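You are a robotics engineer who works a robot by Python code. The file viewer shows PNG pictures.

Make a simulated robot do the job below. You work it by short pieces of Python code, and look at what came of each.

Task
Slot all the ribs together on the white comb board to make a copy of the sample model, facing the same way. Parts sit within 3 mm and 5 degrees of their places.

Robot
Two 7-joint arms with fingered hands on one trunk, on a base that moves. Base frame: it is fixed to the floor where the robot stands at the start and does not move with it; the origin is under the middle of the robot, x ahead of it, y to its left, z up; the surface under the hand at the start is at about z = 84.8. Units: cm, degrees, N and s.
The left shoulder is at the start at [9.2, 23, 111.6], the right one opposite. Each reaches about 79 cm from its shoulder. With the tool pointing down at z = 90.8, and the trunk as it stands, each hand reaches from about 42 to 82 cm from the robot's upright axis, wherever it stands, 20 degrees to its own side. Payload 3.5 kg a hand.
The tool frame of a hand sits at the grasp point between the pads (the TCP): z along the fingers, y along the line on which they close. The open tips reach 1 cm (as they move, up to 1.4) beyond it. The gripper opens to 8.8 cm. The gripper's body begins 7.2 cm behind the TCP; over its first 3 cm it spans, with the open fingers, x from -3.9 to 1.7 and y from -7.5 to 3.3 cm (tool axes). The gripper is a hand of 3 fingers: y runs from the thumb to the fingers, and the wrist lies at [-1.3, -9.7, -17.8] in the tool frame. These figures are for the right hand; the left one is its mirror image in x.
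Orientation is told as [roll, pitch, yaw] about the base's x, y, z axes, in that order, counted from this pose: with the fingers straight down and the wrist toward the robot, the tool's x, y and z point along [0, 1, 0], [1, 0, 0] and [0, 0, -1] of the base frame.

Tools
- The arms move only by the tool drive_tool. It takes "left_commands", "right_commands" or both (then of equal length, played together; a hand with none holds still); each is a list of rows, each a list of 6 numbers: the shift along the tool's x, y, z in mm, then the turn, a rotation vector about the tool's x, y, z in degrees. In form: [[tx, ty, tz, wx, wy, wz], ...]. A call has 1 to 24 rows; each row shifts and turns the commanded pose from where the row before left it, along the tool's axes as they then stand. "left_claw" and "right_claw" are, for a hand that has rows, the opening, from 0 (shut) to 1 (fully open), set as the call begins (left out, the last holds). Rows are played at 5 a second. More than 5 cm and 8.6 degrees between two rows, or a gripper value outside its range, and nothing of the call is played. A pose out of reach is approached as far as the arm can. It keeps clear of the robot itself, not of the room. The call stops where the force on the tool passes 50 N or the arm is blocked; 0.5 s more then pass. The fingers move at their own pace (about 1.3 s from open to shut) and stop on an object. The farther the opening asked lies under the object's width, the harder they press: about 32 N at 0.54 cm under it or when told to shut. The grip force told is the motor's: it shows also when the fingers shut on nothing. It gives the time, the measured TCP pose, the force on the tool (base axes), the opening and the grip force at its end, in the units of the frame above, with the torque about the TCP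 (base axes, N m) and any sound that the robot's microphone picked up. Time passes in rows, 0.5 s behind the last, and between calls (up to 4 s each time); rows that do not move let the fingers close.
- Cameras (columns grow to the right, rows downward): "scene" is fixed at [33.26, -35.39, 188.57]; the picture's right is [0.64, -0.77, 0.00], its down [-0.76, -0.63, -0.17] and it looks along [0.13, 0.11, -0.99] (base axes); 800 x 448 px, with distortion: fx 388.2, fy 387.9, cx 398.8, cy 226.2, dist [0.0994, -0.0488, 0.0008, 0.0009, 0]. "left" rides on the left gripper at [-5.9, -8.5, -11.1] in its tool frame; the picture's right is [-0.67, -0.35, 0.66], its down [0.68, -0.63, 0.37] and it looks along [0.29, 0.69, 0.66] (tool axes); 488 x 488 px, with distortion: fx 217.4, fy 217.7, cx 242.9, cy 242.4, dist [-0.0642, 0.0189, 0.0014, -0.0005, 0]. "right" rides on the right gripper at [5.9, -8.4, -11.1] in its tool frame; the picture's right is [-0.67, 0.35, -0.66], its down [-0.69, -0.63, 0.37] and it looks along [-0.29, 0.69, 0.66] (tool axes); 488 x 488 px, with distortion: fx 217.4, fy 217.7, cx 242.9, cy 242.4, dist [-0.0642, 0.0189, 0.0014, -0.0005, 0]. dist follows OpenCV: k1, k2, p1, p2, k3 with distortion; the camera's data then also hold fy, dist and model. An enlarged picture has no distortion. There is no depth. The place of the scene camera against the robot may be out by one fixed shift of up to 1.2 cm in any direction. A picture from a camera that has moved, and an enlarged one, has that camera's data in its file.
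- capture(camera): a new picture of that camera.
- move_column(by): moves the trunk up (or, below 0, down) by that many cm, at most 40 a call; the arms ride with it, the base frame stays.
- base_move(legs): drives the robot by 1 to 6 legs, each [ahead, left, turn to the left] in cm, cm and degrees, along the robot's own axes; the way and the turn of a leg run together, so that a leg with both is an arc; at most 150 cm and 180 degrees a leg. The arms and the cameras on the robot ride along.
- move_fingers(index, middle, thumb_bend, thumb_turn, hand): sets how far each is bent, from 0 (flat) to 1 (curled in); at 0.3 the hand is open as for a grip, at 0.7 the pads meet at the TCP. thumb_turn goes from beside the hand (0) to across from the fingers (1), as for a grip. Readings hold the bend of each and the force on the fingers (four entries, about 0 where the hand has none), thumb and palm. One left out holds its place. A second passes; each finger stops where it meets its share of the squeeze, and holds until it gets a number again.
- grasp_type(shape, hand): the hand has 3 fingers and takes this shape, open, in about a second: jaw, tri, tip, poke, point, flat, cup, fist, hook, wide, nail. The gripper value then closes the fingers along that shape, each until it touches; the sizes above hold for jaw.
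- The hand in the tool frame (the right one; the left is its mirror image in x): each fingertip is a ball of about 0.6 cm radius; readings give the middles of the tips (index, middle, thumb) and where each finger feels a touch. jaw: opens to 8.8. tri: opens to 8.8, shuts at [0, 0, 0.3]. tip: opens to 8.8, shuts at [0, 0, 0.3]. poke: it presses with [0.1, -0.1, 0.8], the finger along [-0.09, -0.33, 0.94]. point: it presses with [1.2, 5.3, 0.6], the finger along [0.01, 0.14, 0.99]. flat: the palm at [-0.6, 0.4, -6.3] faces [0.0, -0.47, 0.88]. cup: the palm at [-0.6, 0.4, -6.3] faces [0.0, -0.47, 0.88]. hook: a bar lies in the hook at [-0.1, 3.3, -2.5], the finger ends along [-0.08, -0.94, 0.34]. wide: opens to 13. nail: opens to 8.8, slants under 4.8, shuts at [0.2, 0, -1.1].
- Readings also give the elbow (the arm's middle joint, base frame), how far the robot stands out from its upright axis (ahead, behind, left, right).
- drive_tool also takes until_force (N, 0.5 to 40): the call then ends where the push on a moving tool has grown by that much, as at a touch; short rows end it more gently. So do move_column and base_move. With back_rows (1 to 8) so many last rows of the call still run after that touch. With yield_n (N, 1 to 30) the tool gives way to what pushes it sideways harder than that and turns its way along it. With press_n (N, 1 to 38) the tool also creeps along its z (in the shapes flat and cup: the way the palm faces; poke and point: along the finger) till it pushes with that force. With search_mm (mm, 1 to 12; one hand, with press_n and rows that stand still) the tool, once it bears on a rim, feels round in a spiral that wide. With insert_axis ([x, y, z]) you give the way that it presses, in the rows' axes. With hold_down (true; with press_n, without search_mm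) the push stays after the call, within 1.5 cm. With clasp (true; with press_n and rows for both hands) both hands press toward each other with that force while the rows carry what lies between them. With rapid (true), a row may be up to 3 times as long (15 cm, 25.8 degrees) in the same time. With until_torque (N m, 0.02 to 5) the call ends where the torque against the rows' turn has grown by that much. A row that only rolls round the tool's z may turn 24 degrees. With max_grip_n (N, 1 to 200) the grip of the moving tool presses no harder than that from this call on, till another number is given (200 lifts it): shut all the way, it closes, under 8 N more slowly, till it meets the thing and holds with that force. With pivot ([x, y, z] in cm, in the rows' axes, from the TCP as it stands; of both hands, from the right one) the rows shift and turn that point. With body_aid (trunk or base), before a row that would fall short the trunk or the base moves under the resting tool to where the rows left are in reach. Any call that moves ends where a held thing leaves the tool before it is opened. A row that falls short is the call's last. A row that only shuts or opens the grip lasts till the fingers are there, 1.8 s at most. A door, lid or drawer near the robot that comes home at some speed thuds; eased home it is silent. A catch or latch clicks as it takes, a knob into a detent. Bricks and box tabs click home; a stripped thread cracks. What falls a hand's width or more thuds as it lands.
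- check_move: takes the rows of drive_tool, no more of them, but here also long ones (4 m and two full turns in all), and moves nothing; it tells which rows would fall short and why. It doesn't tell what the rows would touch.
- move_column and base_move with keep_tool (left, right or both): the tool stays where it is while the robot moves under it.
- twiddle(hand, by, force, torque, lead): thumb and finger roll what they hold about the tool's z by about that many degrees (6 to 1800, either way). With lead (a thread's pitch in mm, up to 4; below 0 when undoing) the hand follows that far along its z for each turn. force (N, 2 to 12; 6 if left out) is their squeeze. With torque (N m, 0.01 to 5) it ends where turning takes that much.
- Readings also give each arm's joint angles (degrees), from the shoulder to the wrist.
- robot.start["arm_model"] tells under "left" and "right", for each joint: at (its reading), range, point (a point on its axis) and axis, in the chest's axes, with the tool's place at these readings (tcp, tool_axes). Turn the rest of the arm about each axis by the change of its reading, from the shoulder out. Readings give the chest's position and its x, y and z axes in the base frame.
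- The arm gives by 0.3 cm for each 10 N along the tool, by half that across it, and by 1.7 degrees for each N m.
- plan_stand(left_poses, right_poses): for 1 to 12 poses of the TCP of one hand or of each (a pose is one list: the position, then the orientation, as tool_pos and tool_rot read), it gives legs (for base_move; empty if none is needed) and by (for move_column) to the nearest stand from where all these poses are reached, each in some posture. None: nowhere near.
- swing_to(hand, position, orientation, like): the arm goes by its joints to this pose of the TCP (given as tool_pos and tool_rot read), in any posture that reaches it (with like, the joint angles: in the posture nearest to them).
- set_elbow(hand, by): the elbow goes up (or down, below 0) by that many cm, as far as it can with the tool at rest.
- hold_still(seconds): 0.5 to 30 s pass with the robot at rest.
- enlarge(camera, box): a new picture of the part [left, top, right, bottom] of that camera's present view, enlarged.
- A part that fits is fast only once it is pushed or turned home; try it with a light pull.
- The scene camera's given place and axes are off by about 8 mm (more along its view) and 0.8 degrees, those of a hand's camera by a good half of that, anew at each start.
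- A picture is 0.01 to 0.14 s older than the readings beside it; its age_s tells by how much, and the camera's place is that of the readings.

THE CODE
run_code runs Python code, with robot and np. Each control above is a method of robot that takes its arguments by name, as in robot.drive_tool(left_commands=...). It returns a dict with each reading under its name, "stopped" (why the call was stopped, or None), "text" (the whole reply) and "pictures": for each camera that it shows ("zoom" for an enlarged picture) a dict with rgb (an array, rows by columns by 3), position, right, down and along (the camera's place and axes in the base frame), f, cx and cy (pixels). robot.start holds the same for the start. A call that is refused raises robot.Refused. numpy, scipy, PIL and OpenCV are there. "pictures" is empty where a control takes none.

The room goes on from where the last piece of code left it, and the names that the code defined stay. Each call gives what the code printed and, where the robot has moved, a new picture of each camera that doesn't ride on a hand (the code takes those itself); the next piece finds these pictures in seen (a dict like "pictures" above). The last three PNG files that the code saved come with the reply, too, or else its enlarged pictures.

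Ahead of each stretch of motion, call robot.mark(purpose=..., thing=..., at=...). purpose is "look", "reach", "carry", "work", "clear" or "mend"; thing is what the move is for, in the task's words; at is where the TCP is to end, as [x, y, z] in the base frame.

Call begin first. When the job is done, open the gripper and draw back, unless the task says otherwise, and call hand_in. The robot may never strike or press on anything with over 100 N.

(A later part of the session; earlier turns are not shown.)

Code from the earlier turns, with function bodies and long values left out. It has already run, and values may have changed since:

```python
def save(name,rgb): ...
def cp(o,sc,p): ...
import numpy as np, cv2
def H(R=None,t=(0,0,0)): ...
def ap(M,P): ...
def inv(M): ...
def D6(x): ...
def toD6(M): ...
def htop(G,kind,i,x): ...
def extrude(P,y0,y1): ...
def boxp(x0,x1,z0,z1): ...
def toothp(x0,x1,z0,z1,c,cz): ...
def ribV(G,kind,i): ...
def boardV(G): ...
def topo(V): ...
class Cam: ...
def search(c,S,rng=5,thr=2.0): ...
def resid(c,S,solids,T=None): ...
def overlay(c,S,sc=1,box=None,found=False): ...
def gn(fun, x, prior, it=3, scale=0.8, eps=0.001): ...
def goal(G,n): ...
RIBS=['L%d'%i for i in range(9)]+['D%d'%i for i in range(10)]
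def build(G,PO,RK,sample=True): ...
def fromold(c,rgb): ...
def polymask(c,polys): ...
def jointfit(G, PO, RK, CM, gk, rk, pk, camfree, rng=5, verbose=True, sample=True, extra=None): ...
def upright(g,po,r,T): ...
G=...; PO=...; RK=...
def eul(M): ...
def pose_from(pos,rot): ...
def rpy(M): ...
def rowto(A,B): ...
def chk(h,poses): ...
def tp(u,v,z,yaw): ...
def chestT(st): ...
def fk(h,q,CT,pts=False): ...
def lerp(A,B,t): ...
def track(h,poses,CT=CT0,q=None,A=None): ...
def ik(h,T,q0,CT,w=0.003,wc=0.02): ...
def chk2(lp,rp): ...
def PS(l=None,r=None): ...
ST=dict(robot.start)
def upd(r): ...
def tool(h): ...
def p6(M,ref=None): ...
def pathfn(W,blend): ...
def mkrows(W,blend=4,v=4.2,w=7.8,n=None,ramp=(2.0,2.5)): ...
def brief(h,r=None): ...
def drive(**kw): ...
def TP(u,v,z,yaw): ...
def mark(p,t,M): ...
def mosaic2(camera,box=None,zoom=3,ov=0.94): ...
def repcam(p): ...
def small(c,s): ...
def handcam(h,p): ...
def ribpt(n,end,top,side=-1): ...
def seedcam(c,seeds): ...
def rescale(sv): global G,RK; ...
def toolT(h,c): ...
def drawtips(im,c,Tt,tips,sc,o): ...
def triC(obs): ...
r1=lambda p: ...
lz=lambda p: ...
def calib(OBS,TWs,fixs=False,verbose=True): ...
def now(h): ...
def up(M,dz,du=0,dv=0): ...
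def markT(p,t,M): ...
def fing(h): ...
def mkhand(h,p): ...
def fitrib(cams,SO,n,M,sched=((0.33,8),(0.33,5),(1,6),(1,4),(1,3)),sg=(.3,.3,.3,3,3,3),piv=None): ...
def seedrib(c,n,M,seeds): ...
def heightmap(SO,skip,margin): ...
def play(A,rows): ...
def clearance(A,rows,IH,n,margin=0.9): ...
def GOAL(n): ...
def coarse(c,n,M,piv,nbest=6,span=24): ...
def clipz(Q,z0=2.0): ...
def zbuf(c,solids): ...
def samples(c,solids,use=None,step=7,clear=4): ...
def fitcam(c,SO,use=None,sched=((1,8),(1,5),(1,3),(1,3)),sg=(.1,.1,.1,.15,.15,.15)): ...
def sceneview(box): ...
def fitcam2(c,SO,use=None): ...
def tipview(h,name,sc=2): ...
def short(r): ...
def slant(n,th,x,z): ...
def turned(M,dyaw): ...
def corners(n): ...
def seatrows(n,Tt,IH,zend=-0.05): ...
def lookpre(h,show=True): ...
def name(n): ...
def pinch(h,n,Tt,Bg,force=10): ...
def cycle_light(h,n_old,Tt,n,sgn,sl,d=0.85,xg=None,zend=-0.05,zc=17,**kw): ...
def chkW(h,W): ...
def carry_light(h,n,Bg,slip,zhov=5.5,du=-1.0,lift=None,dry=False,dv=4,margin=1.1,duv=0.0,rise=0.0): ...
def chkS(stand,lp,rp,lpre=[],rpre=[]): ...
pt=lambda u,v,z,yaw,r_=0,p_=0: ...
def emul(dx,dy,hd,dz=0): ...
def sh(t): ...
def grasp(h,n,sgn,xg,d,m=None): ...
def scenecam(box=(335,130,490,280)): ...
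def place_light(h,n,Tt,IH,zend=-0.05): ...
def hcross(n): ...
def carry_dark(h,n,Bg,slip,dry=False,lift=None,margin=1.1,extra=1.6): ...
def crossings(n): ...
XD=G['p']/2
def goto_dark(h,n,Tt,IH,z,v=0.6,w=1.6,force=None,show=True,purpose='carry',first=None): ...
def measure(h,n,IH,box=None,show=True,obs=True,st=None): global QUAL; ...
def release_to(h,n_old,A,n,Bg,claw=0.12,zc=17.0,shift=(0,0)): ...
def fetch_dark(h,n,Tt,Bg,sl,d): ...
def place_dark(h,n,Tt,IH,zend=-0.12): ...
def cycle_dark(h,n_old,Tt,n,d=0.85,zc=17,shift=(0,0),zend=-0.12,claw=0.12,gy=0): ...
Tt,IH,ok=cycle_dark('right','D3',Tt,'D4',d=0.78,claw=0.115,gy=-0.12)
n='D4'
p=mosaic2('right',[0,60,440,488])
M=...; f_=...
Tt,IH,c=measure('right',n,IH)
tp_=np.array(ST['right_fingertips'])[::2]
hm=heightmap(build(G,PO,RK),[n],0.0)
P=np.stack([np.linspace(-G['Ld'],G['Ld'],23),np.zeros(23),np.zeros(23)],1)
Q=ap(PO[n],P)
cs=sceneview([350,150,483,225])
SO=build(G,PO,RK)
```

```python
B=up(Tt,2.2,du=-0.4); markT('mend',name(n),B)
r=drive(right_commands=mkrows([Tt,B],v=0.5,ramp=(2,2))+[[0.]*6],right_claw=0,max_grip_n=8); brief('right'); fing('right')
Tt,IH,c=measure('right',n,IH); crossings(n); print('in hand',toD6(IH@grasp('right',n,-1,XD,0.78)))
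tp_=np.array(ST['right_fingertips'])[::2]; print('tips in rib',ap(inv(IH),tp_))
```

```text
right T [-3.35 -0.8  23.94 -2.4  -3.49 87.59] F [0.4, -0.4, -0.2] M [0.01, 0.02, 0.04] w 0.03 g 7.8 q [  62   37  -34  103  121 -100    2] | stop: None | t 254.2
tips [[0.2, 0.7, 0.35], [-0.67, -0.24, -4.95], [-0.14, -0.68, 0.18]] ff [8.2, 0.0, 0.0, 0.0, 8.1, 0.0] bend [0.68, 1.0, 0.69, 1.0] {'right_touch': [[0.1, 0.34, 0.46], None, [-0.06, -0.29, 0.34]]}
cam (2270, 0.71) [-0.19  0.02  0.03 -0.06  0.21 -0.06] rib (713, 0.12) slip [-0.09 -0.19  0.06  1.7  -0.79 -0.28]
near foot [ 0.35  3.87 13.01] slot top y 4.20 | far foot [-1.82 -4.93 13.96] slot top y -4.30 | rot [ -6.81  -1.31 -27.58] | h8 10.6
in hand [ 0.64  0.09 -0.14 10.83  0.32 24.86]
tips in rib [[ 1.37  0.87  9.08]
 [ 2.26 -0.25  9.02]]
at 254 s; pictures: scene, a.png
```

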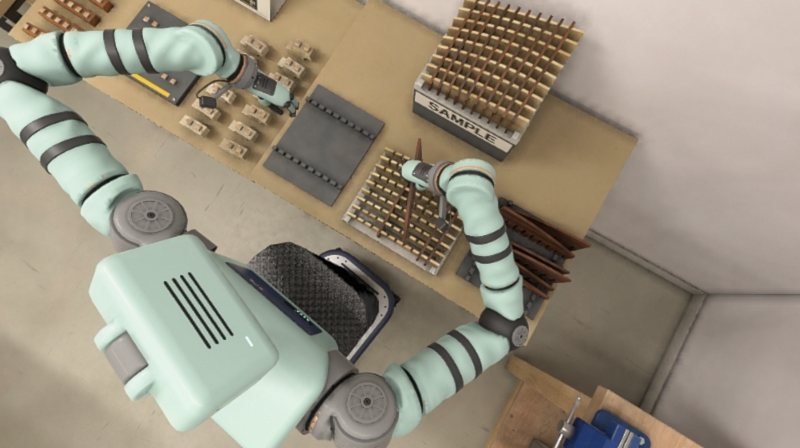

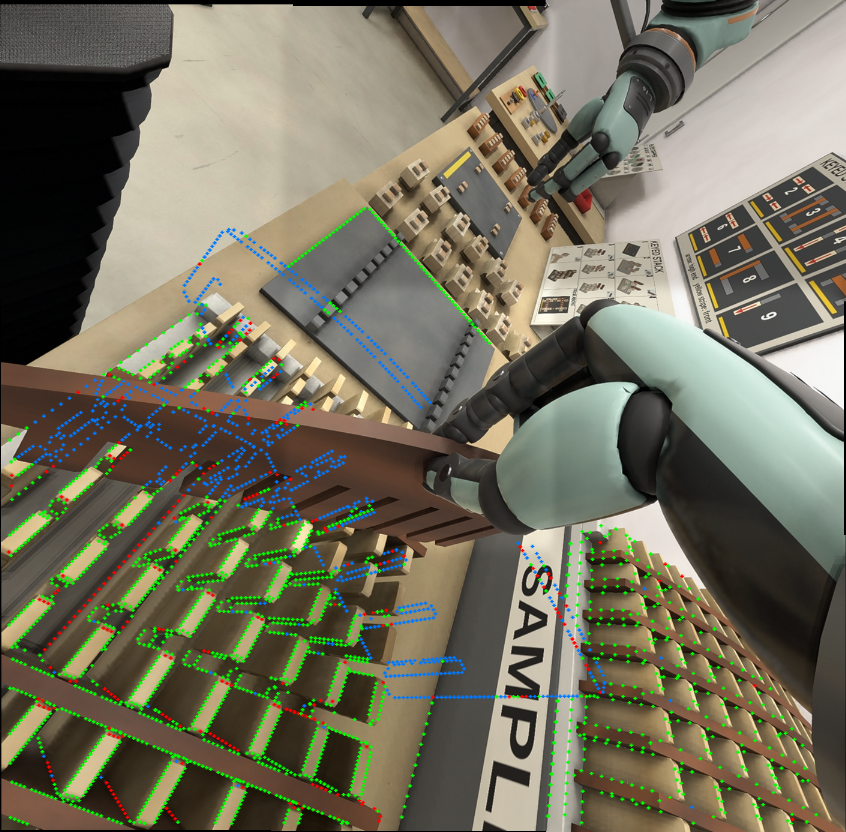

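```python
import inspect
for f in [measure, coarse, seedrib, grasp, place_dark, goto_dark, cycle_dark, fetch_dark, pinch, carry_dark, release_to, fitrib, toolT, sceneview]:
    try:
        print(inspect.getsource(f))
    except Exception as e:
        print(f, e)
```

```text
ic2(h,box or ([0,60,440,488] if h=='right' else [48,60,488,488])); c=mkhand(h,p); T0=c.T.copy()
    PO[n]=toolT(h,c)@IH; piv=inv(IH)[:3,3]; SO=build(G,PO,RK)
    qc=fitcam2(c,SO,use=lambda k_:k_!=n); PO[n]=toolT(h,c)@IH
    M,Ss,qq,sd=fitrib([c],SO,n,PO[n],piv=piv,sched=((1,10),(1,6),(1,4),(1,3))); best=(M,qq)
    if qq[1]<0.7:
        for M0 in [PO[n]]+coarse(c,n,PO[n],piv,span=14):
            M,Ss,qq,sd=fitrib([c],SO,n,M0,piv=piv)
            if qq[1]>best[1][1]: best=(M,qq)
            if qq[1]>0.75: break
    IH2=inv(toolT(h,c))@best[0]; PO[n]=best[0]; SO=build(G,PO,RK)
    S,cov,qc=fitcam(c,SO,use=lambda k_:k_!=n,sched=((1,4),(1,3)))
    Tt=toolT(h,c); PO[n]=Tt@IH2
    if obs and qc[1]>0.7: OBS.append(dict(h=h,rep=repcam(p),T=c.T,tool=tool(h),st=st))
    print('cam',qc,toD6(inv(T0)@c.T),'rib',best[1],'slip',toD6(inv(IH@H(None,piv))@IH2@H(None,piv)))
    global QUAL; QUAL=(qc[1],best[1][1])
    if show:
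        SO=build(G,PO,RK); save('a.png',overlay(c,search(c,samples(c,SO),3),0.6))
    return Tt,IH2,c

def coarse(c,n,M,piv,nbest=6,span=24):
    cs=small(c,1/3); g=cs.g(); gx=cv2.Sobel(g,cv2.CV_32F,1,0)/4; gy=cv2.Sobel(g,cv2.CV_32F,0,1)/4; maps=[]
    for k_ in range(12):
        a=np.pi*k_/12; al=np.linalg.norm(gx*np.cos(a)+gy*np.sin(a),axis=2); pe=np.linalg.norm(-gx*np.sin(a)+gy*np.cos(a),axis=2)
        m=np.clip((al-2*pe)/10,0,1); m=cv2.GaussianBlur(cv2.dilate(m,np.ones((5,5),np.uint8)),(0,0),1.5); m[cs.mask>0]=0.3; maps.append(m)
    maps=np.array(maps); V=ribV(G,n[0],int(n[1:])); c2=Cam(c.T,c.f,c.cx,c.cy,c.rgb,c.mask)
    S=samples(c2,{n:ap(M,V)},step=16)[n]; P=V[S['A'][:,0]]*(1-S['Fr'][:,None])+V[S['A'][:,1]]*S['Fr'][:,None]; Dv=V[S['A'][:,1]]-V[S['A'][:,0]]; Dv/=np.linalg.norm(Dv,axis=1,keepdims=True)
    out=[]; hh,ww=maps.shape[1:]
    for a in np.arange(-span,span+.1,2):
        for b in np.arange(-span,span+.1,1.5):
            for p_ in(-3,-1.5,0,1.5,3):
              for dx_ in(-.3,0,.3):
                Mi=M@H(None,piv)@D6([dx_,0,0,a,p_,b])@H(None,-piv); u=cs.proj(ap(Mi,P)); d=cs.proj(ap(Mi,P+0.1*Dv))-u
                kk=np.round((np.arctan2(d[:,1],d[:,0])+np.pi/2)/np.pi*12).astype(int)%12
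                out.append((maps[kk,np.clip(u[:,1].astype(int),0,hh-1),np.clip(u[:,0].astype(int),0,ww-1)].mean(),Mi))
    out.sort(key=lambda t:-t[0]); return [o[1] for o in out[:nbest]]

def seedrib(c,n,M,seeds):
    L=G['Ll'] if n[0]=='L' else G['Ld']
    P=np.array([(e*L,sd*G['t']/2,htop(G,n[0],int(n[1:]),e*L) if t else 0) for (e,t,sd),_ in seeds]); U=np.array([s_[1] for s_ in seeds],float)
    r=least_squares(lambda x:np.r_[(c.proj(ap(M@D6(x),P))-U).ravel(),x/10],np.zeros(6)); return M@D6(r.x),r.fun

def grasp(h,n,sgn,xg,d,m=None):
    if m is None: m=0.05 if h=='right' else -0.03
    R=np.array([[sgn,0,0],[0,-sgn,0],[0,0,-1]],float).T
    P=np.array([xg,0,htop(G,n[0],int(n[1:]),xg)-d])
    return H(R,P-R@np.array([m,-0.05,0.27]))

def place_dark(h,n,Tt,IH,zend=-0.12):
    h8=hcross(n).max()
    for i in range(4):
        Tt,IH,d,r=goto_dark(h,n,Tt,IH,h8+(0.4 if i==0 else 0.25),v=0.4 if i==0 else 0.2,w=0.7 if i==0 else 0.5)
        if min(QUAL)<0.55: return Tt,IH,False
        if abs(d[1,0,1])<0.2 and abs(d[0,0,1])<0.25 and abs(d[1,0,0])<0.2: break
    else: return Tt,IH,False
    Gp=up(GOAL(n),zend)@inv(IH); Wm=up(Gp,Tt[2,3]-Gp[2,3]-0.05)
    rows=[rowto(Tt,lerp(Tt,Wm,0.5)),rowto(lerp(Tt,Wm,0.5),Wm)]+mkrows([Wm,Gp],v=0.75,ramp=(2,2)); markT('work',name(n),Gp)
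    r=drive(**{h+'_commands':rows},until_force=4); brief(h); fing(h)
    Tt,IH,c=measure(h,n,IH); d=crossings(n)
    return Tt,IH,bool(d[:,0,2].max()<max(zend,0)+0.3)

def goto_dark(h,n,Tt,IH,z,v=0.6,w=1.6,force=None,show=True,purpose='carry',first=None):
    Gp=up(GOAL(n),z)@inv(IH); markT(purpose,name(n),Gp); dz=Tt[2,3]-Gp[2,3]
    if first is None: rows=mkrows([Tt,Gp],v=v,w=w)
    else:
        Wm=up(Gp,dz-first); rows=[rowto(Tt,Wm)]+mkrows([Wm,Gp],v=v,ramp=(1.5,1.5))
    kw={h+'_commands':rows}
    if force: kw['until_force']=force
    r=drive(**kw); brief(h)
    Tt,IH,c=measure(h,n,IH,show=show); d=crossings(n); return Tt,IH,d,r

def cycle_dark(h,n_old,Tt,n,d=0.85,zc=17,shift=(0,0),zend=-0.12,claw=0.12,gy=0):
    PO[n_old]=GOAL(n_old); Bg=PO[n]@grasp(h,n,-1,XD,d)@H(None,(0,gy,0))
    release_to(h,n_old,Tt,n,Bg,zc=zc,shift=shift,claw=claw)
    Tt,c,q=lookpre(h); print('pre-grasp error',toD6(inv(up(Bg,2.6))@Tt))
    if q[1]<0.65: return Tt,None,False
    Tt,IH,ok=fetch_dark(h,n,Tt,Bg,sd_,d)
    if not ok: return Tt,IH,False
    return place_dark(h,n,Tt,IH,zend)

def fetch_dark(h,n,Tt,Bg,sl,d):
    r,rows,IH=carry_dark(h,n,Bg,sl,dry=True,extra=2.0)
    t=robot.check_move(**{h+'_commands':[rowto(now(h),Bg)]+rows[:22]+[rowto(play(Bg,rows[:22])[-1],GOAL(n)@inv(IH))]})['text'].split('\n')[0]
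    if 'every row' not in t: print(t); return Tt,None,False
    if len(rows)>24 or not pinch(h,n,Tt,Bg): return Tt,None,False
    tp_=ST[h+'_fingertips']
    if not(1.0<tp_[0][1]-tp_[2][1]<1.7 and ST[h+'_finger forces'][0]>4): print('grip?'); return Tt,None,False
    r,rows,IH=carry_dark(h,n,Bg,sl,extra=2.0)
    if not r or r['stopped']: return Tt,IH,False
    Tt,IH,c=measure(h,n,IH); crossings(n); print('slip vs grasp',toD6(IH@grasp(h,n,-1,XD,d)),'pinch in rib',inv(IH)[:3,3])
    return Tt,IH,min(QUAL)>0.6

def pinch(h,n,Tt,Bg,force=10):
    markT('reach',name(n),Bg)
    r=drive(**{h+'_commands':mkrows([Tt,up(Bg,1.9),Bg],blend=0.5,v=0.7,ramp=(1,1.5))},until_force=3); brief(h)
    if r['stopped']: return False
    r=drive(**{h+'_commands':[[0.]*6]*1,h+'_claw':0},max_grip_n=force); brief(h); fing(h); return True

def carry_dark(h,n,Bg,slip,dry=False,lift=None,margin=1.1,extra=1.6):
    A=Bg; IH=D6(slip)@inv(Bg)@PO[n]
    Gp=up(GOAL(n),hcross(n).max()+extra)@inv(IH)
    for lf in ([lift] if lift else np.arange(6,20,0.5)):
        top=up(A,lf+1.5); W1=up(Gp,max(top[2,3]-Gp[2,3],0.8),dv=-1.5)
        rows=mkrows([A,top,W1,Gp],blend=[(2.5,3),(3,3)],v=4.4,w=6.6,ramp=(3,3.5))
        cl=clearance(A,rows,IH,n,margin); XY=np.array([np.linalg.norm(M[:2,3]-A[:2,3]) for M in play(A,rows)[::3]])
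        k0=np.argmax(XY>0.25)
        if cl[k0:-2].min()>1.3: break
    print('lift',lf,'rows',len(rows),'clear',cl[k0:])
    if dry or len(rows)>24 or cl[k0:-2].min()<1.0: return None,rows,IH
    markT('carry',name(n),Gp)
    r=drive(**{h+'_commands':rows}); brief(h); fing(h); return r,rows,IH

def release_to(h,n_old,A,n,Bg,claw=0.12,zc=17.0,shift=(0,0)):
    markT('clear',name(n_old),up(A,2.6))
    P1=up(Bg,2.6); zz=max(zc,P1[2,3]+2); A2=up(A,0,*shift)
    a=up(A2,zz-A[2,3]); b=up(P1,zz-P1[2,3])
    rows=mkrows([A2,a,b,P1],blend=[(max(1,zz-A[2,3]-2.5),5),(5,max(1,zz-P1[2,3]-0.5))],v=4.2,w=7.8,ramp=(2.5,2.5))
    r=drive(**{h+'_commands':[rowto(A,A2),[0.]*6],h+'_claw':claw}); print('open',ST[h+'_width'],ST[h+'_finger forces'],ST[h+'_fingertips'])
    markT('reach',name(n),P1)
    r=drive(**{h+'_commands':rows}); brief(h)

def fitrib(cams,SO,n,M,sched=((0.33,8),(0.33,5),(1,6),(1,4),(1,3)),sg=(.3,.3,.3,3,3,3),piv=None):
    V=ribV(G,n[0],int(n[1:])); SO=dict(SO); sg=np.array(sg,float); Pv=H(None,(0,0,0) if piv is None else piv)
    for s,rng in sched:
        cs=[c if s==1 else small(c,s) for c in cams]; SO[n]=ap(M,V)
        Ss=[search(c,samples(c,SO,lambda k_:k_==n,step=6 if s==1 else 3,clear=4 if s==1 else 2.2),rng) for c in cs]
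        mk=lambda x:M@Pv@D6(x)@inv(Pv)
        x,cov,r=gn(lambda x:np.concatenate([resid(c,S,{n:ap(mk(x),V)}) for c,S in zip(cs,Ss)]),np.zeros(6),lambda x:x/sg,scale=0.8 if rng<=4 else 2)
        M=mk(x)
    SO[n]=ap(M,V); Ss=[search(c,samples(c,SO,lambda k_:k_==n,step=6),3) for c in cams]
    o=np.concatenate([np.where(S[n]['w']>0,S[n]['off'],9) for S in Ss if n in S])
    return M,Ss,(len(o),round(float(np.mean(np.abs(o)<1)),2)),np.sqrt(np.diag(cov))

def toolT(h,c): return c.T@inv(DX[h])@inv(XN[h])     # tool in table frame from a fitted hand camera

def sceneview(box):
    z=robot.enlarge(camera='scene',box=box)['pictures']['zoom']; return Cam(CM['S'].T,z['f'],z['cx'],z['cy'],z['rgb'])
at 254 s; pictures: none, as the robot has not moved
```

```python
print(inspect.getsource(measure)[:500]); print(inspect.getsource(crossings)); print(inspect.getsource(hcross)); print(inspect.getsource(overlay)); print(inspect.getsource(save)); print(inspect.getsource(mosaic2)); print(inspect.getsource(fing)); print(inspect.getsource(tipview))
sc=sceneview([350,150,483,225]); save('b.png',sc.rgb)
p=robot.capture(camera='right'); upd(p); save('a.png',p['pictures']['right']['rgb']); fing('right'); brief('right')
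```

```text
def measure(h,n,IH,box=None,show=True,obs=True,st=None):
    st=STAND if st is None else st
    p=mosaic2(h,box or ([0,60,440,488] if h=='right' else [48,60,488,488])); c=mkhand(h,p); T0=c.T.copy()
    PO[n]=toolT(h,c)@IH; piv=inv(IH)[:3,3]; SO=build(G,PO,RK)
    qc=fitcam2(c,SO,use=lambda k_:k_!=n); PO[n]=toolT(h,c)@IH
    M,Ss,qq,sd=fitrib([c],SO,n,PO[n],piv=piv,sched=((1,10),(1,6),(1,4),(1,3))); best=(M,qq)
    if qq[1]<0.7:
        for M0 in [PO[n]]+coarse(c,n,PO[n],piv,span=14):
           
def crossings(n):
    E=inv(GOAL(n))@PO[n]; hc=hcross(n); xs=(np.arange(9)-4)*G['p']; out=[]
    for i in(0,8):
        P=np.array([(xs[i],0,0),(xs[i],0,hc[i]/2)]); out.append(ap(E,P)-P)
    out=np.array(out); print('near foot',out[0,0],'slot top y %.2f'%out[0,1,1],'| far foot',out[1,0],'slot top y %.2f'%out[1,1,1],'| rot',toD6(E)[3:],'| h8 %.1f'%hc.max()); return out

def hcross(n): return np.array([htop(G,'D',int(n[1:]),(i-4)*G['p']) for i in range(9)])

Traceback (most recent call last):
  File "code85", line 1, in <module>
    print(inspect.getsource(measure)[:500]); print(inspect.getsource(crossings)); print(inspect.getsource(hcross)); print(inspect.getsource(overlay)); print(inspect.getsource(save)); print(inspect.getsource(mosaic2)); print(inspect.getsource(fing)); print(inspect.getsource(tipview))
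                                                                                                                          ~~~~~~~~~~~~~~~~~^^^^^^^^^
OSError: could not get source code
at 254 s; pictures: none, as the robot has not moved
```

```python
sc=sceneview([350,150,483,225]); save('b.png',sc.rgb)
p=robot.capture(camera='right'); upd(p); save('a.png',p['pictures']['right']['rgb']); fing('right'); brief('right')
print(p['text'])
```

```text
tips [[0.2, 0.7, 0.35], [-0.67, -0.24, -4.95], [-0.14, -0.68, 0.18]] ff [8.2, 0.0, 0.0, 0.0, 8.1, 0.0] bend [0.68, 1.0, 0.69, 1.0] {'right_touch': [[0.1, 0.34, 0.46], None, [-0.06, -0.29, 0.34]]}
right T [-3.35 -0.8  23.94 -2.4  -3.49 87.59] F [0.4, -0.4, -0.2] M [0.01, 0.02, 0.04] w 0.03 g 7.8 q [  62   37  -34  103  121 -100    2] | stop: None | t 254.2
taken
at 254 s; pictures: b.png, a.png
```

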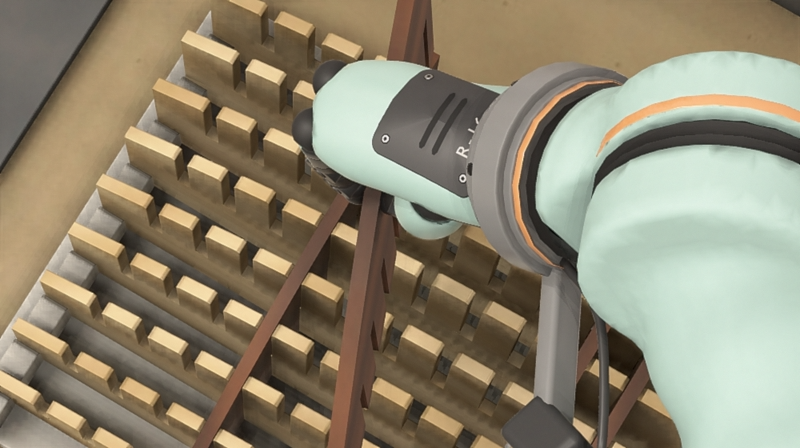

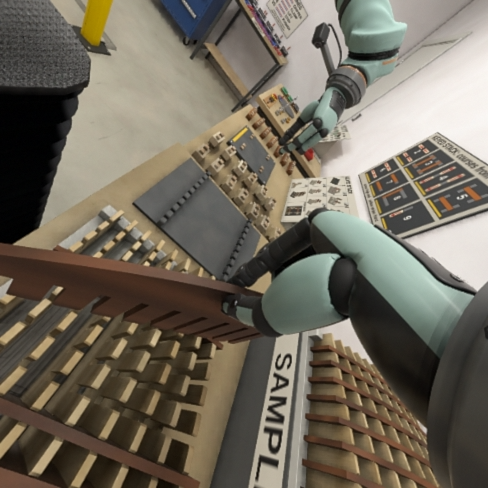

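```python
h='right'; n='D4'
p=mosaic2(h,[0,60,440,488]); c=mkhand(h,p)
IH0=inv(grasp(h,n,-1,XD,0.78)); piv=inv(IH0)[:3,3]
PO[n]=toolT(h,c)@IH0@H(None,piv)@D6([0,0,0,0,0,22])@H(None,-piv)
SO=build(G,PO,RK); qc=fitcam2(c,SO,use=lambda k_:k_!=n); print(qc); Tt=toolT(h,c); print(toD6(Tt))
M0=Tt@IH0@H(None,piv)@D6([0,0,0,0,0,22])@H(None,-piv)
best=None
for M1 in coarse(c,n,M0,piv,span=16):
    M,Ss,qq,sd=fitrib([c],SO,n,M1,piv=piv); print(qq,toD6(inv(Tt@IH0@H(None,piv))@M@H(None,piv)))
    if best is None or qq[1]>best[1][1]: best=(M,qq)
PO[n]=best[0]; SO=build(G,PO,RK); crossings(n)
save('a.png',overlay(c,search(c,samples(c,SO),3),0.6))
```

```text
(2637, 0.79)
[ -3.21  -0.97  23.8    3.9  177.19   5.45]
(547, 0.95) [-0.04  0.04 -0.02 -8.99  5.15 23.57]
(547, 0.95) [-0.04  0.04 -0.02 -8.99  5.15 23.57]
(547, 0.95) [-0.04  0.04 -0.02 -8.99  5.15 23.57]
(547, 0.95) [-0.04  0.04 -0.02 -8.99  5.15 23.57]
(547, 0.95) [-0.04  0.04 -0.02 -8.99  5.15 23.57]
(547, 0.95) [-0.04  0.04 -0.02 -8.98  5.15 23.57]
near foot [ 0.4  -4.9  13.96] slot top y -4.61 | far foot [-0.87  1.88 12.96] slot top y 2.45 | rot [-5.94  1.98 20.96] | h8 10.6
at 254 s; pictures: a.png
```

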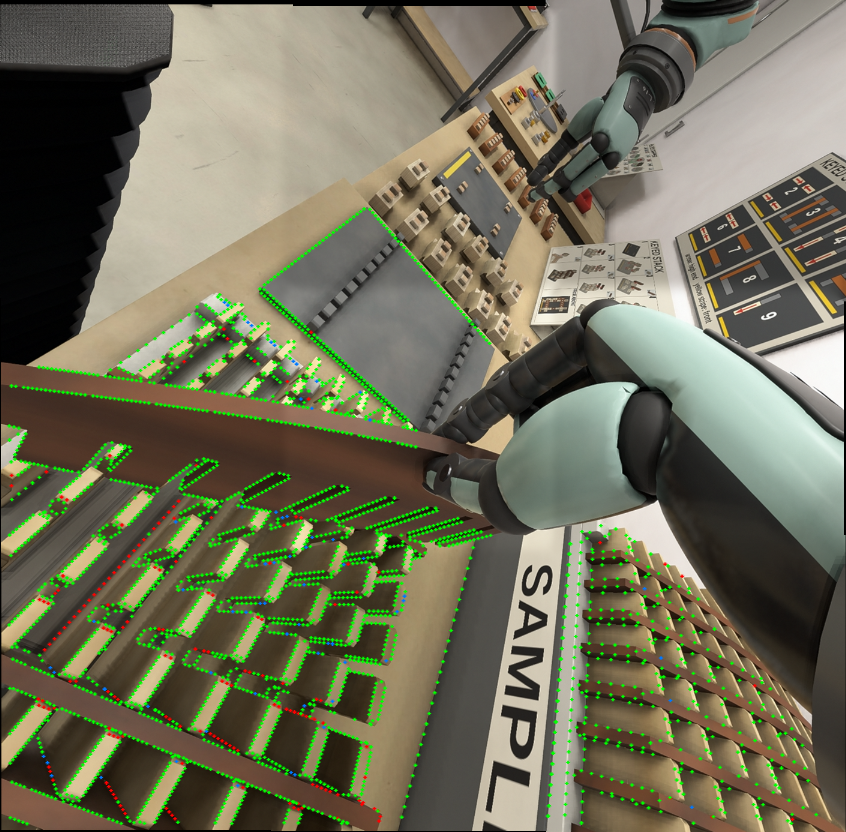

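```python
IH=inv(Tt)@PO[n]; print('pinch in rib',inv(IH)[:3,3]); h8=hcross(n).max()
Gp=up(GOAL(n),h8+2.0)@inv(IH); print(toD6(inv(Tt)@Gp)); rows=mkrows([Tt,Gp],v=0.4,w=1.8); print(len(rows))
Ge=GOAL(n)@inv(IH)
print(robot.check_move(right_commands=[rowto(Tt,Gp),rowto(Gp,Ge)])['text'][:300])
Tt,IH,d,r=goto_dark(h,n,Tt,IH,h8+2.0,v=0.4,w=1.8,purpose='mend'); fing(h); print(QUAL)
```

```text
pinch in rib [ 1.27 -0.    9.45]
[-0.14  0.01  0.73 -5.06 -3.03 21.07]
15
every row is in reach
right fingertips at the last pose, as now bent (base frame): [[54.5, -22.3, 94.5], [54.6, -24.1, 99.7], [54.5, -23.7, 94.5]]
right T [-2.99 -0.88 23.14 -3.1  -9.59 66.69] F [0.4, -0.2, -0.8] M [-0.01, -0.03, 0.01] w 0.05 g 7.9 q [ 53  38 -31 115 100 -90  19] | stop: None | t 257.7
cam (2738, 0.78) [-0.16  0.05  0.06  0.07  0.19 -0.  ] rib (549, 0.22) slip [  0.25  -0.02  -0.66  11.48   2.53 -16.5 ]
near foot [ 0.68  4.89 12.8 ] slot top y 4.32 | far foot [-0.13 -0.43 11.44] slot top y -1.51 | rot [ 11.56   2.47 -16.55] | h8 10.6
tips [[0.1, 0.58, 0.39], [-0.67, -0.24, -4.95], [0.07, -0.82, 0.24]] ff [8.6, 0.1, 0.0, 0.0, 8.6, 0.0] bend [0.68, 1.0, 0.69, 1.0] {'right_touch': [[0.11, 0.29, 0.35], None, [0.09, -0.41, 0.26]]}
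(0.78, 0.22)
at 258 s; pictures: scene, a.png
```

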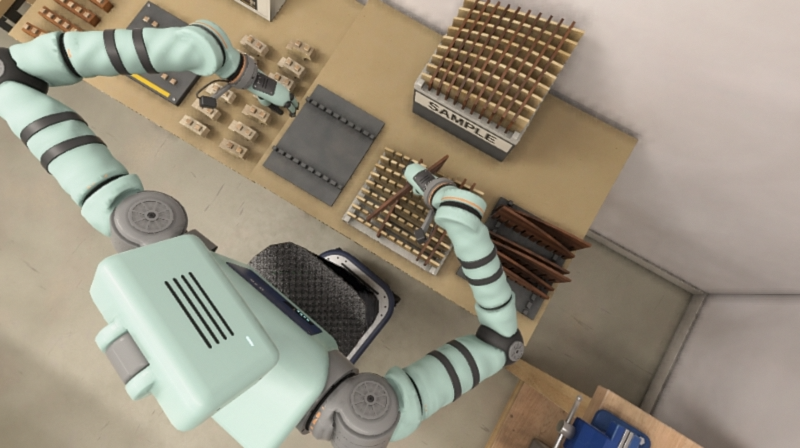

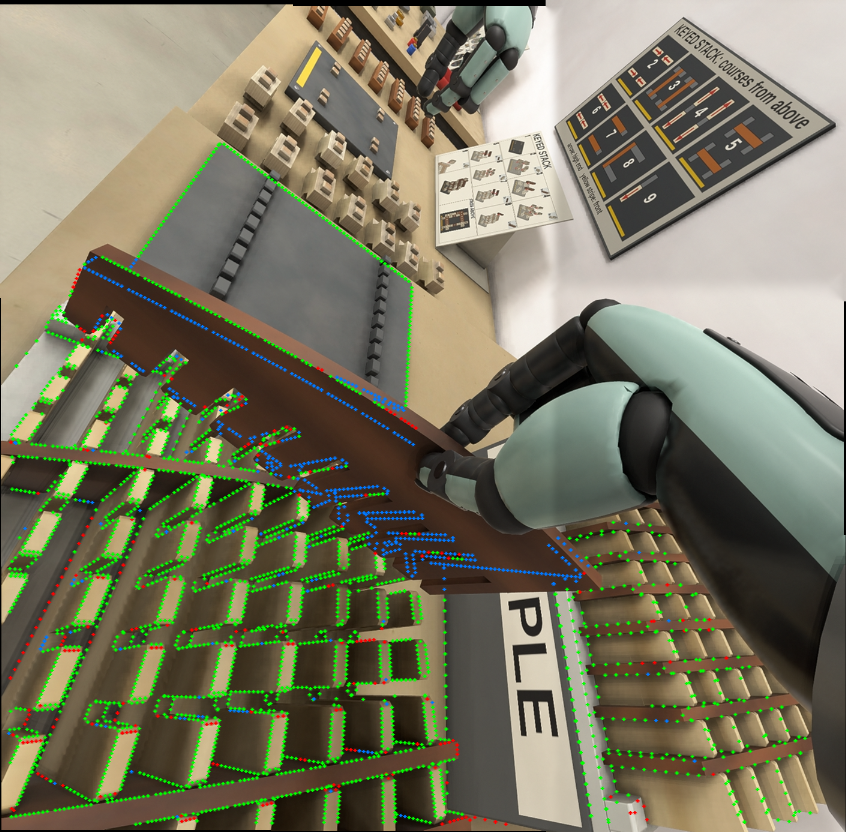

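```python
def measure2(h,n,IHs,show=True,span=16):
    p=mosaic2(h,[0,60,440,488] if h=='right' else [48,60,488,488]); c=mkhand(h,p); piv=inv(IHs)[:3,3]
    PO[n]=toolT(h,c)@IHs; SO=build(G,PO,RK); qc=fitcam2(c,SO,use=lambda k_:k_!=n); Tt=toolT(h,c); best=None
    for y0 in (0,-18,18):
        M0=Tt@IHs@H(None,piv)@D6([0,0,0,0,0,y0])@H(None,-piv)
        for M1 in coarse(c,n,M0,piv,nbest=3,span=span):
            M,Ss,qq,sd=fitrib([c],SO,n,M1,piv=piv)
            if best is None or qq[1]>best[1][1]: best=(M,qq)
            if qq[1]>0.8: break
        if best[1][1]>0.8: break
    PO[n]=best[0]; IH2=inv(Tt)@PO[n]; SO=build(G,PO,RK)
    S,cov,qc=fitcam(c,SO,use=lambda k_:k_!=n,sched=((1,4),(1,3))); Tt=toolT(h,c); PO[n]=Tt@IH2
    print('cam',qc,'rib',best[1],'slip',toD6(inv(IHs@H(None,piv))@IH2@H(None,piv)))
    global QUAL; QUAL=(qc[1],best[1][1])
    if show: save('a.png',overlay(c,search(c,samples(c,build(G,PO,RK)),3),0.6))
    return Tt,IH2,c
Tt,IH,c=measure2(h,n,IH0); crossings(n); print(inv(IH)[:3,3]); 
p=robot.capture(camera='right'); upd(p); fing(h); brief(h)
```

```text
cam (2611, 0.81) rib (641, 0.92) slip [-0.13 -0.03 -0.   -5.11  5.64  2.01]
near foot [ 0.67  4.72 12.93] slot top y 4.47 | far foot [-0.64 -2.2  12.22] slot top y -2.68 | rot [  5.08   1.23 -21.33] | h8 10.6
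[1.38 0.07 9.46]
tips [[0.1, 0.58, 0.39], [-0.67, -0.24, -4.95], [0.07, -0.82, 0.24]] ff [8.6, 0.1, 0.0, 0.0, 8.6, 0.0] bend [0.68, 1.0, 0.69, 1.0] {'right_touch': [[0.11, 0.29, 0.35], None, [0.09, -0.41, 0.26]]}
right T [-2.99 -0.88 23.14 -3.1  -9.59 66.69] F [0.4, -0.2, -0.8] M [-0.01, -0.03, 0.01] w 0.05 g 7.9 q [ 53  38 -31 115 100 -90  19] | stop: None | t 257.7
at 258 s; pictures: a.png
```

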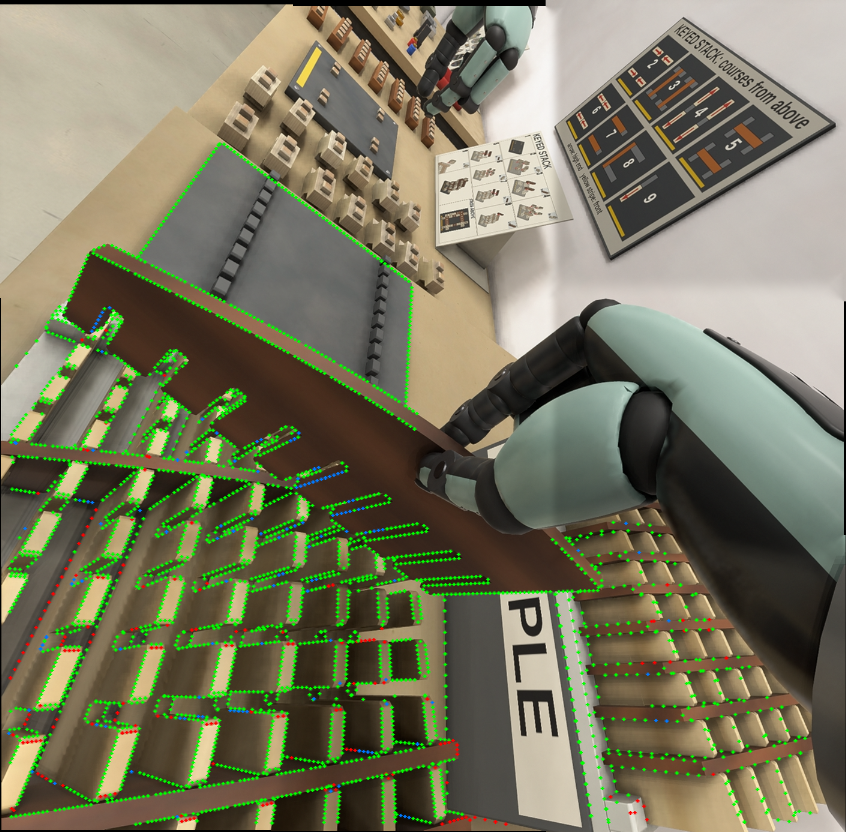

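```python
r=robot.hold_still(seconds=1.0); upd(r); fing(h); brief(h)
Tt,IH,c=measure2(h,n,IH,show=False); crossings(n); print(inv(IH)[:3,3], toD6(inv(IH0)@IH))
```

```text
tips [[0.1, 0.58, 0.39], [-0.67, -0.24, -4.95], [0.07, -0.82, 0.24]] ff [8.5, 0.1, 0.1, 0.1, 8.7, 0.0] bend [0.68, 1.0, 0.69, 1.0] {'right_touch': [[0.16, 0.28, 0.3], None, [0.08, -0.38, 0.27]]}
right T [-3.   -0.91 23.16 -3.1  -9.59 66.69] F [-0.2, -1.0, -1.8] M [-0.01, -0.02, 0.03] w 0.05 g 8.0 q [ 53  38 -30 115 100 -90  19] | stop: None | t 258.7
cam (2596, 0.81) rib (630, 0.92) slip [-0.   -0.    0.   -0.    0.01 -0.02]
near foot [ 0.64  4.68 12.96] slot top y 4.43 | far foot [-0.67 -2.24 12.25] slot top y -2.72 | rot [  5.07   1.23 -21.33] | h8 10.6
[1.38 0.07 9.46] [-1.04 -0.92  0.21 -5.12  5.64  2.  ]
at 259 s; pictures: scene, 960_zoom.png, 961_zoom.png, 962_zoom.png
```

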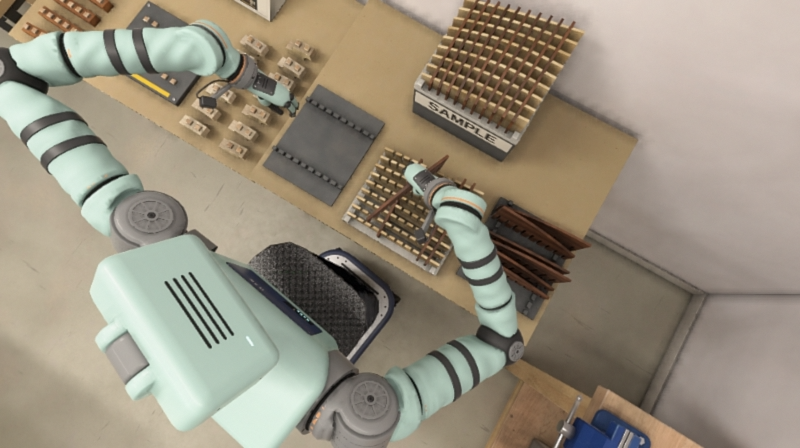

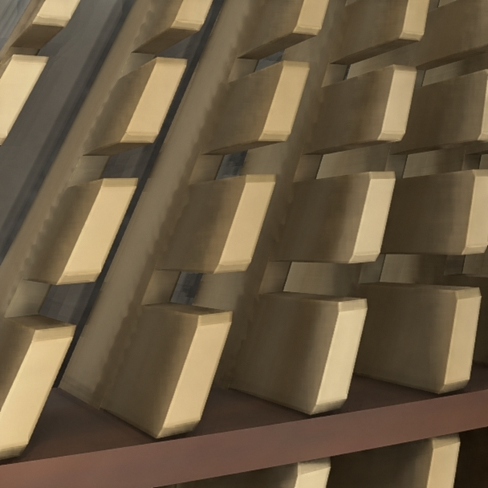

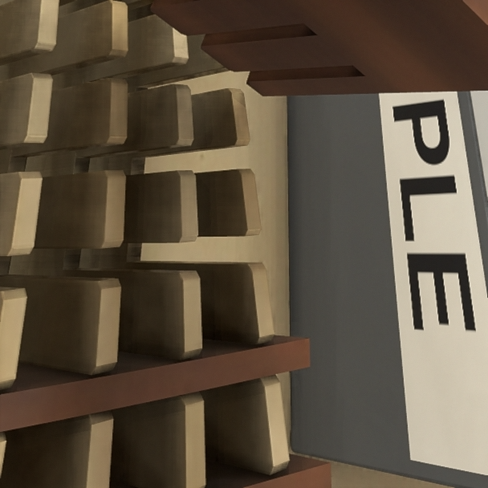

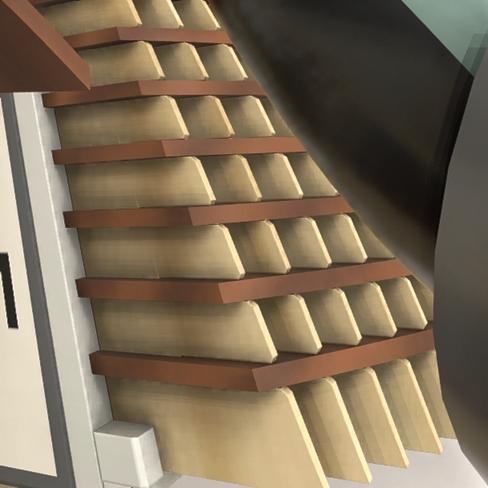

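```python
Gp=up(GOAL(n),h8+1.5)@inv(IH); print(toD6(inv(Tt)@Gp)); rows=mkrows([Tt,Gp],v=0.3,w=1.5,ramp=(4,4)); print(len(rows))
markT('mend',name(n),Gp); r=drive(right_commands=rows); brief(h); fing(h)
Tt,IH,c=measure2(h,n,IH); crossings(n); print(QUAL)
```

```text
[  0.04   0.07   0.43   2.94   0.56 -21.76]
19
right T [-3.07 -0.74 22.68 -5.3  -5.39 87.79] F [-0.5, -0.4, -0.1] M [0.0, 0.03, 0.02] w 0.01 g 8.1 q [ 59  36 -33 105 116 -97  -2] | stop: None | t 262.7
tips [[0.1, 0.58, 0.39], [-0.67, -0.24, -4.95], [0.01, -0.82, 0.22]] ff [8.4, 0.0, 0.0, 0.0, 8.5, 0.1] bend [0.68, 1.0, 0.69, 1.0] {'right_touch': [[0.03, 0.24, 0.23], None, [0.12, -0.42, 0.29]]}
cam (2428, 0.81) rib (637, 0.96) slip [ 0.04 -0.    0.    0.21  0.14  1.42]
near foot [ 0.04 -0.02 12.18] slot top y -0.04 | far foot [ 0.04  0.3  12.11] slot top y 0.26 | rot [0.43 0.19 0.97] | h8 10.6
(0.81, 0.96)
at 263 s; pictures: scene, a.png
```

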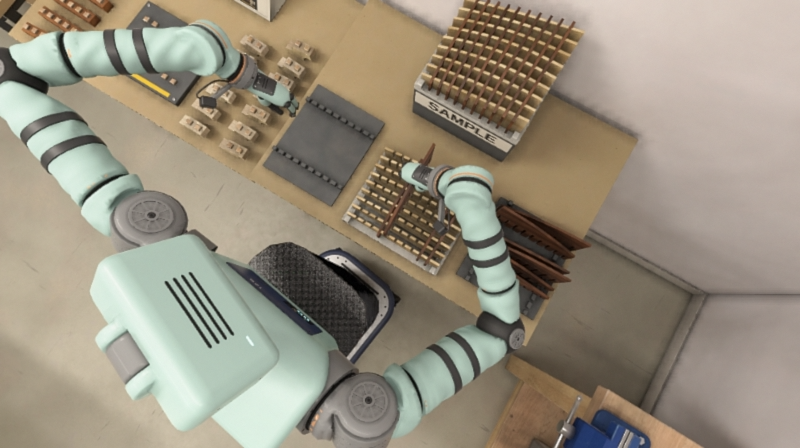

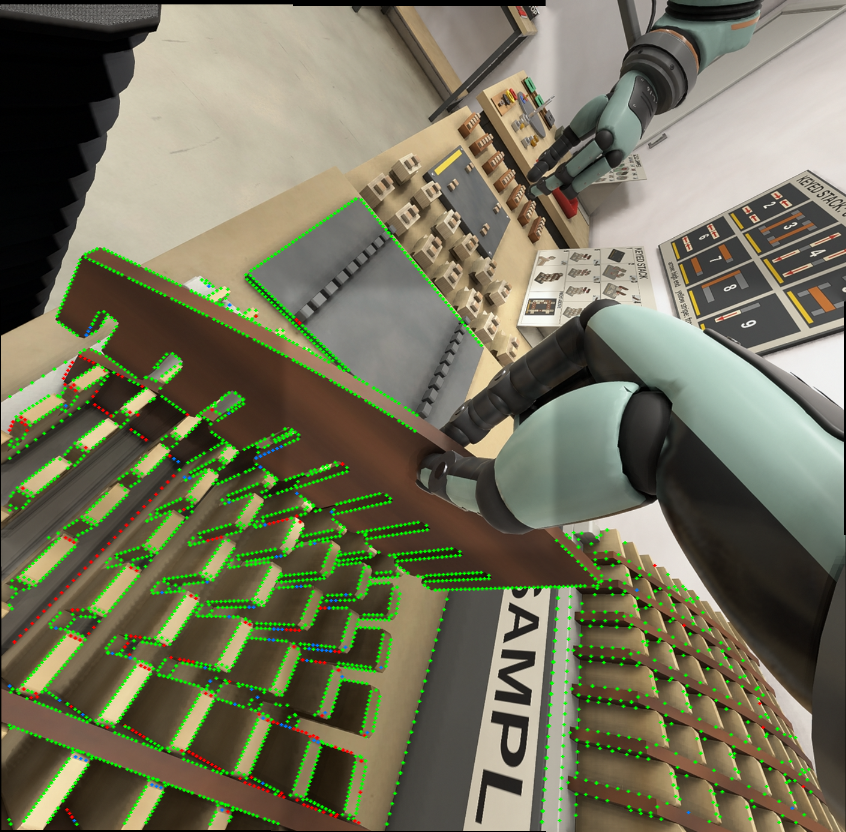

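```python
Tt,IH,ok=place_dark(h,n,Tt,IH,zend=-0.05); print(ok,QUAL)
```

```text
right T [-3.02 -0.76 21.51 -5.7  -4.99 87.39] F [-0.5, -0.8, -0.1] M [0.0, -0.01, 0.01] w 0.01 g 7.9 q [ 57  36 -33 106 114 -96  -2] | stop: None | t 264.1
cam (2481, 0.79) [-0.02 -0.02  0.05  0.02  0.33  0.  ] rib (642, 0.95) slip [ 0.    0.   -0.    0.09 -0.04 -0.01]
near foot [-0.02 -0.03 11.03] slot top y -0.04 | far foot [-0.02  0.13 11.06] slot top y 0.13 | rot [ 0.08 -0.08  0.5 ] | h8 10.6
right T [-3.2  -0.94 10.47 -5.6  -4.99 86.89] F [0.1, 0.1, 0.0] M [0.0, 0.0, 0.0] w 0.0 g 7.6 q [ 43  30 -34 101 101 -91 -15] | stop: None | t 269.4
tips [[0.1, 0.58, 0.39], [-0.67, -0.24, -4.95], [0.1, -0.7, 0.22]] ff [8.6, 0.1, 0.0, 0.1, 8.5, 0.0] bend [0.67, 1.0, 0.69, 1.0] {'right_touch': [[0.08, 0.29, 0.48], None, [0.12, -0.29, 0.33]]}
cam (3257, 0.78) [-0.06  0.01  0.11  0.03  0.21 -0.17] rib (260, 0.97) slip [-0.03  0.03 -0.01  0.05 -0.34 -0.33]
near foot [ 0.02  0.08 -0.04] slot top y 0.08 | far foot [ 0.02 -0.01  0.08] slot top y -0.02 | rot [ 0.08 -0.36 -0.28] | h8 10.6
True (0.78, 0.97)
at 269 s; pictures: scene, a.png
```

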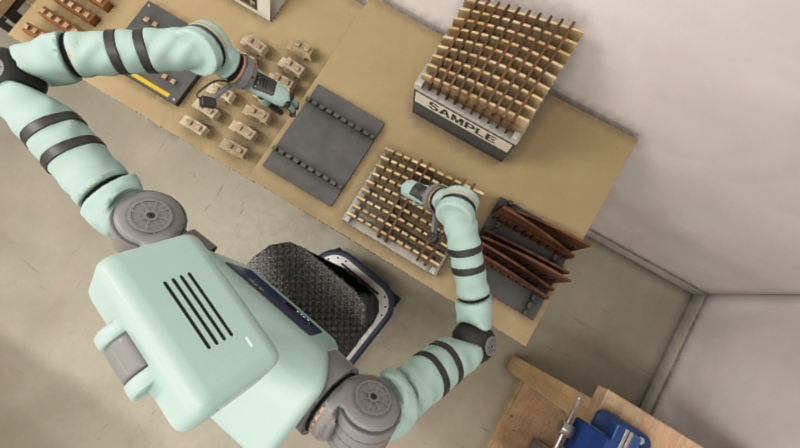

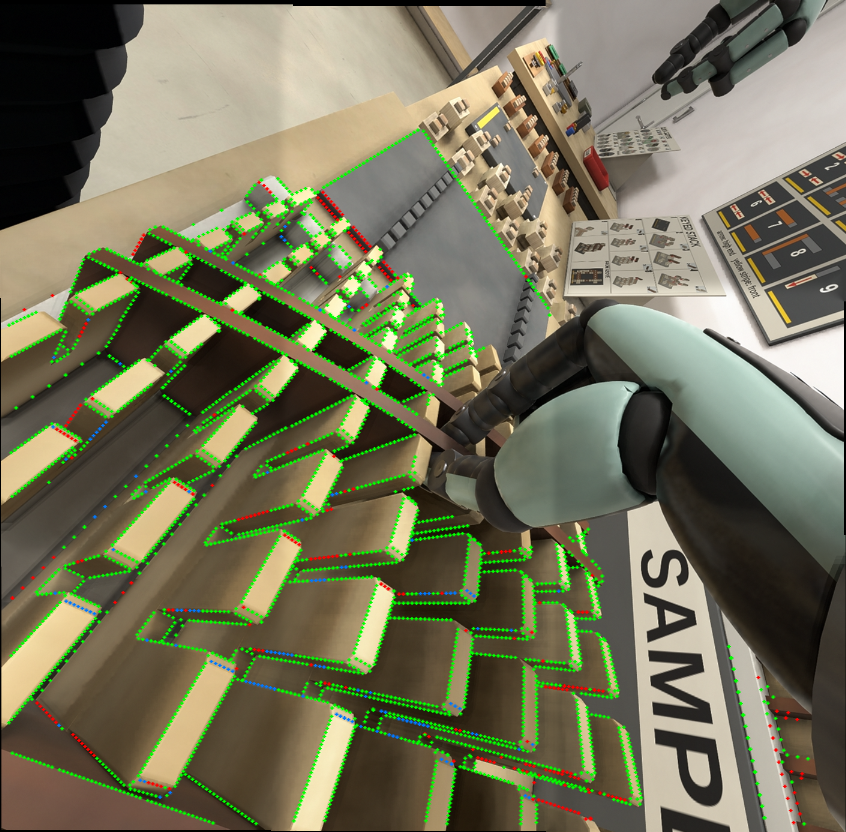

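```python
PO['D4']=GOAL('D4')
for k_ in ['D1','D2','D5','D0','D7','D6']:
    M=PO[k_]; print(k_,'u %.2f v %.2f z %.2f'%tuple(M[:3,3]),'x-axis',M[:3,0],'top at v-1.19 / v+1.19: %.2f %.2f'%(htop(G,'D',int(k_[1]),1.194*np.sign(-M[1,0])),htop(G,'D',int(k_[1]),1.194*np.sign(M[1,0]))))
print([round(htop(G,'D',j,XD),2) for j in range(10)],[round(htop(G,'D',j,-XD),2) for j in range(10)])
def com(n):
    xs=np.linspace(-G['Ld'],G['Ld'],400); hh=np.array([htop(G,'D',int(n[1]),x) for x in xs]); w=hh.copy()
    for i in range(9): w[np.abs(xs-(i-4)*G['p'])<0.325]*=0.5
    return (xs*w).sum()/w.sum(), w.mean()*2*G['Ld']*0.6
print({k_:np.round(com(k_),2) for k_ in ['D0','D1','D2','D3','D4','D5','D6','D7','D8','D9']})
```

```text
D1 u -6.28 v -32.47 z 0.68 x-axis [-0.  1. -0.] top at v-1.19 / v+1.19: 7.06 7.59
D2 u -3.89 v -32.47 z 0.68 x-axis [-0.  1. -0.] top at v-1.19 / v+1.19: 7.93 8.50
D5 u -1.50 v -32.47 z 0.68 x-axis [ 0. -1.  0.] top at v-1.19 / v+1.19: 10.47 9.80
D0 u 0.88 v -32.46 z 0.68 x-axis [ 0. -1.  0.] top at v-1.19 / v+1.19: 6.60 6.10
D7 u 5.65 v -32.46 z 0.68 x-axis [-0.  1. -0.] top at v-1.19 / v+1.19: 10.35 11.09
D6 u 8.04 v -32.46 z 0.68 x-axis [ 0. -1. -0.] top at v-1.19 / v+1.19: 10.84 10.14
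[np.float64(6.6), np.float64(7.59), np.float64(8.5), np.float64(9.29), np.float64(9.95), np.float64(10.47), np.float64(10.84), np.float64(11.09), np.float64(11.22), np.float64(11.26)] [np.float64(6.1), np.float64(7.06), np.float64(7.93), np.float64(8.69), np.float64(9.31), np.float64(9.8), np.float64(10.14), np.float64(10.35), np.float64(10.44), np.float64(10.45)]
{'D0': array([ 1.38, 69.33]), 'D1': array([ 1.3, 78.5]), 'D2': array([ 1.25, 87.03]), 'D3': array([ 1.22, 94.73]), 'D4': array([  1.2 , 101.45]), 'D5': array([  1.2 , 107.13]), 'D6': array([  1.21, 111.77]), 'D7': array([  1.22, 115.44]), 'D8': array([  1.25, 118.28]), 'D9': array([  1.28, 120.49])}
at 269 s; pictures: none, as the robot has not moved
```

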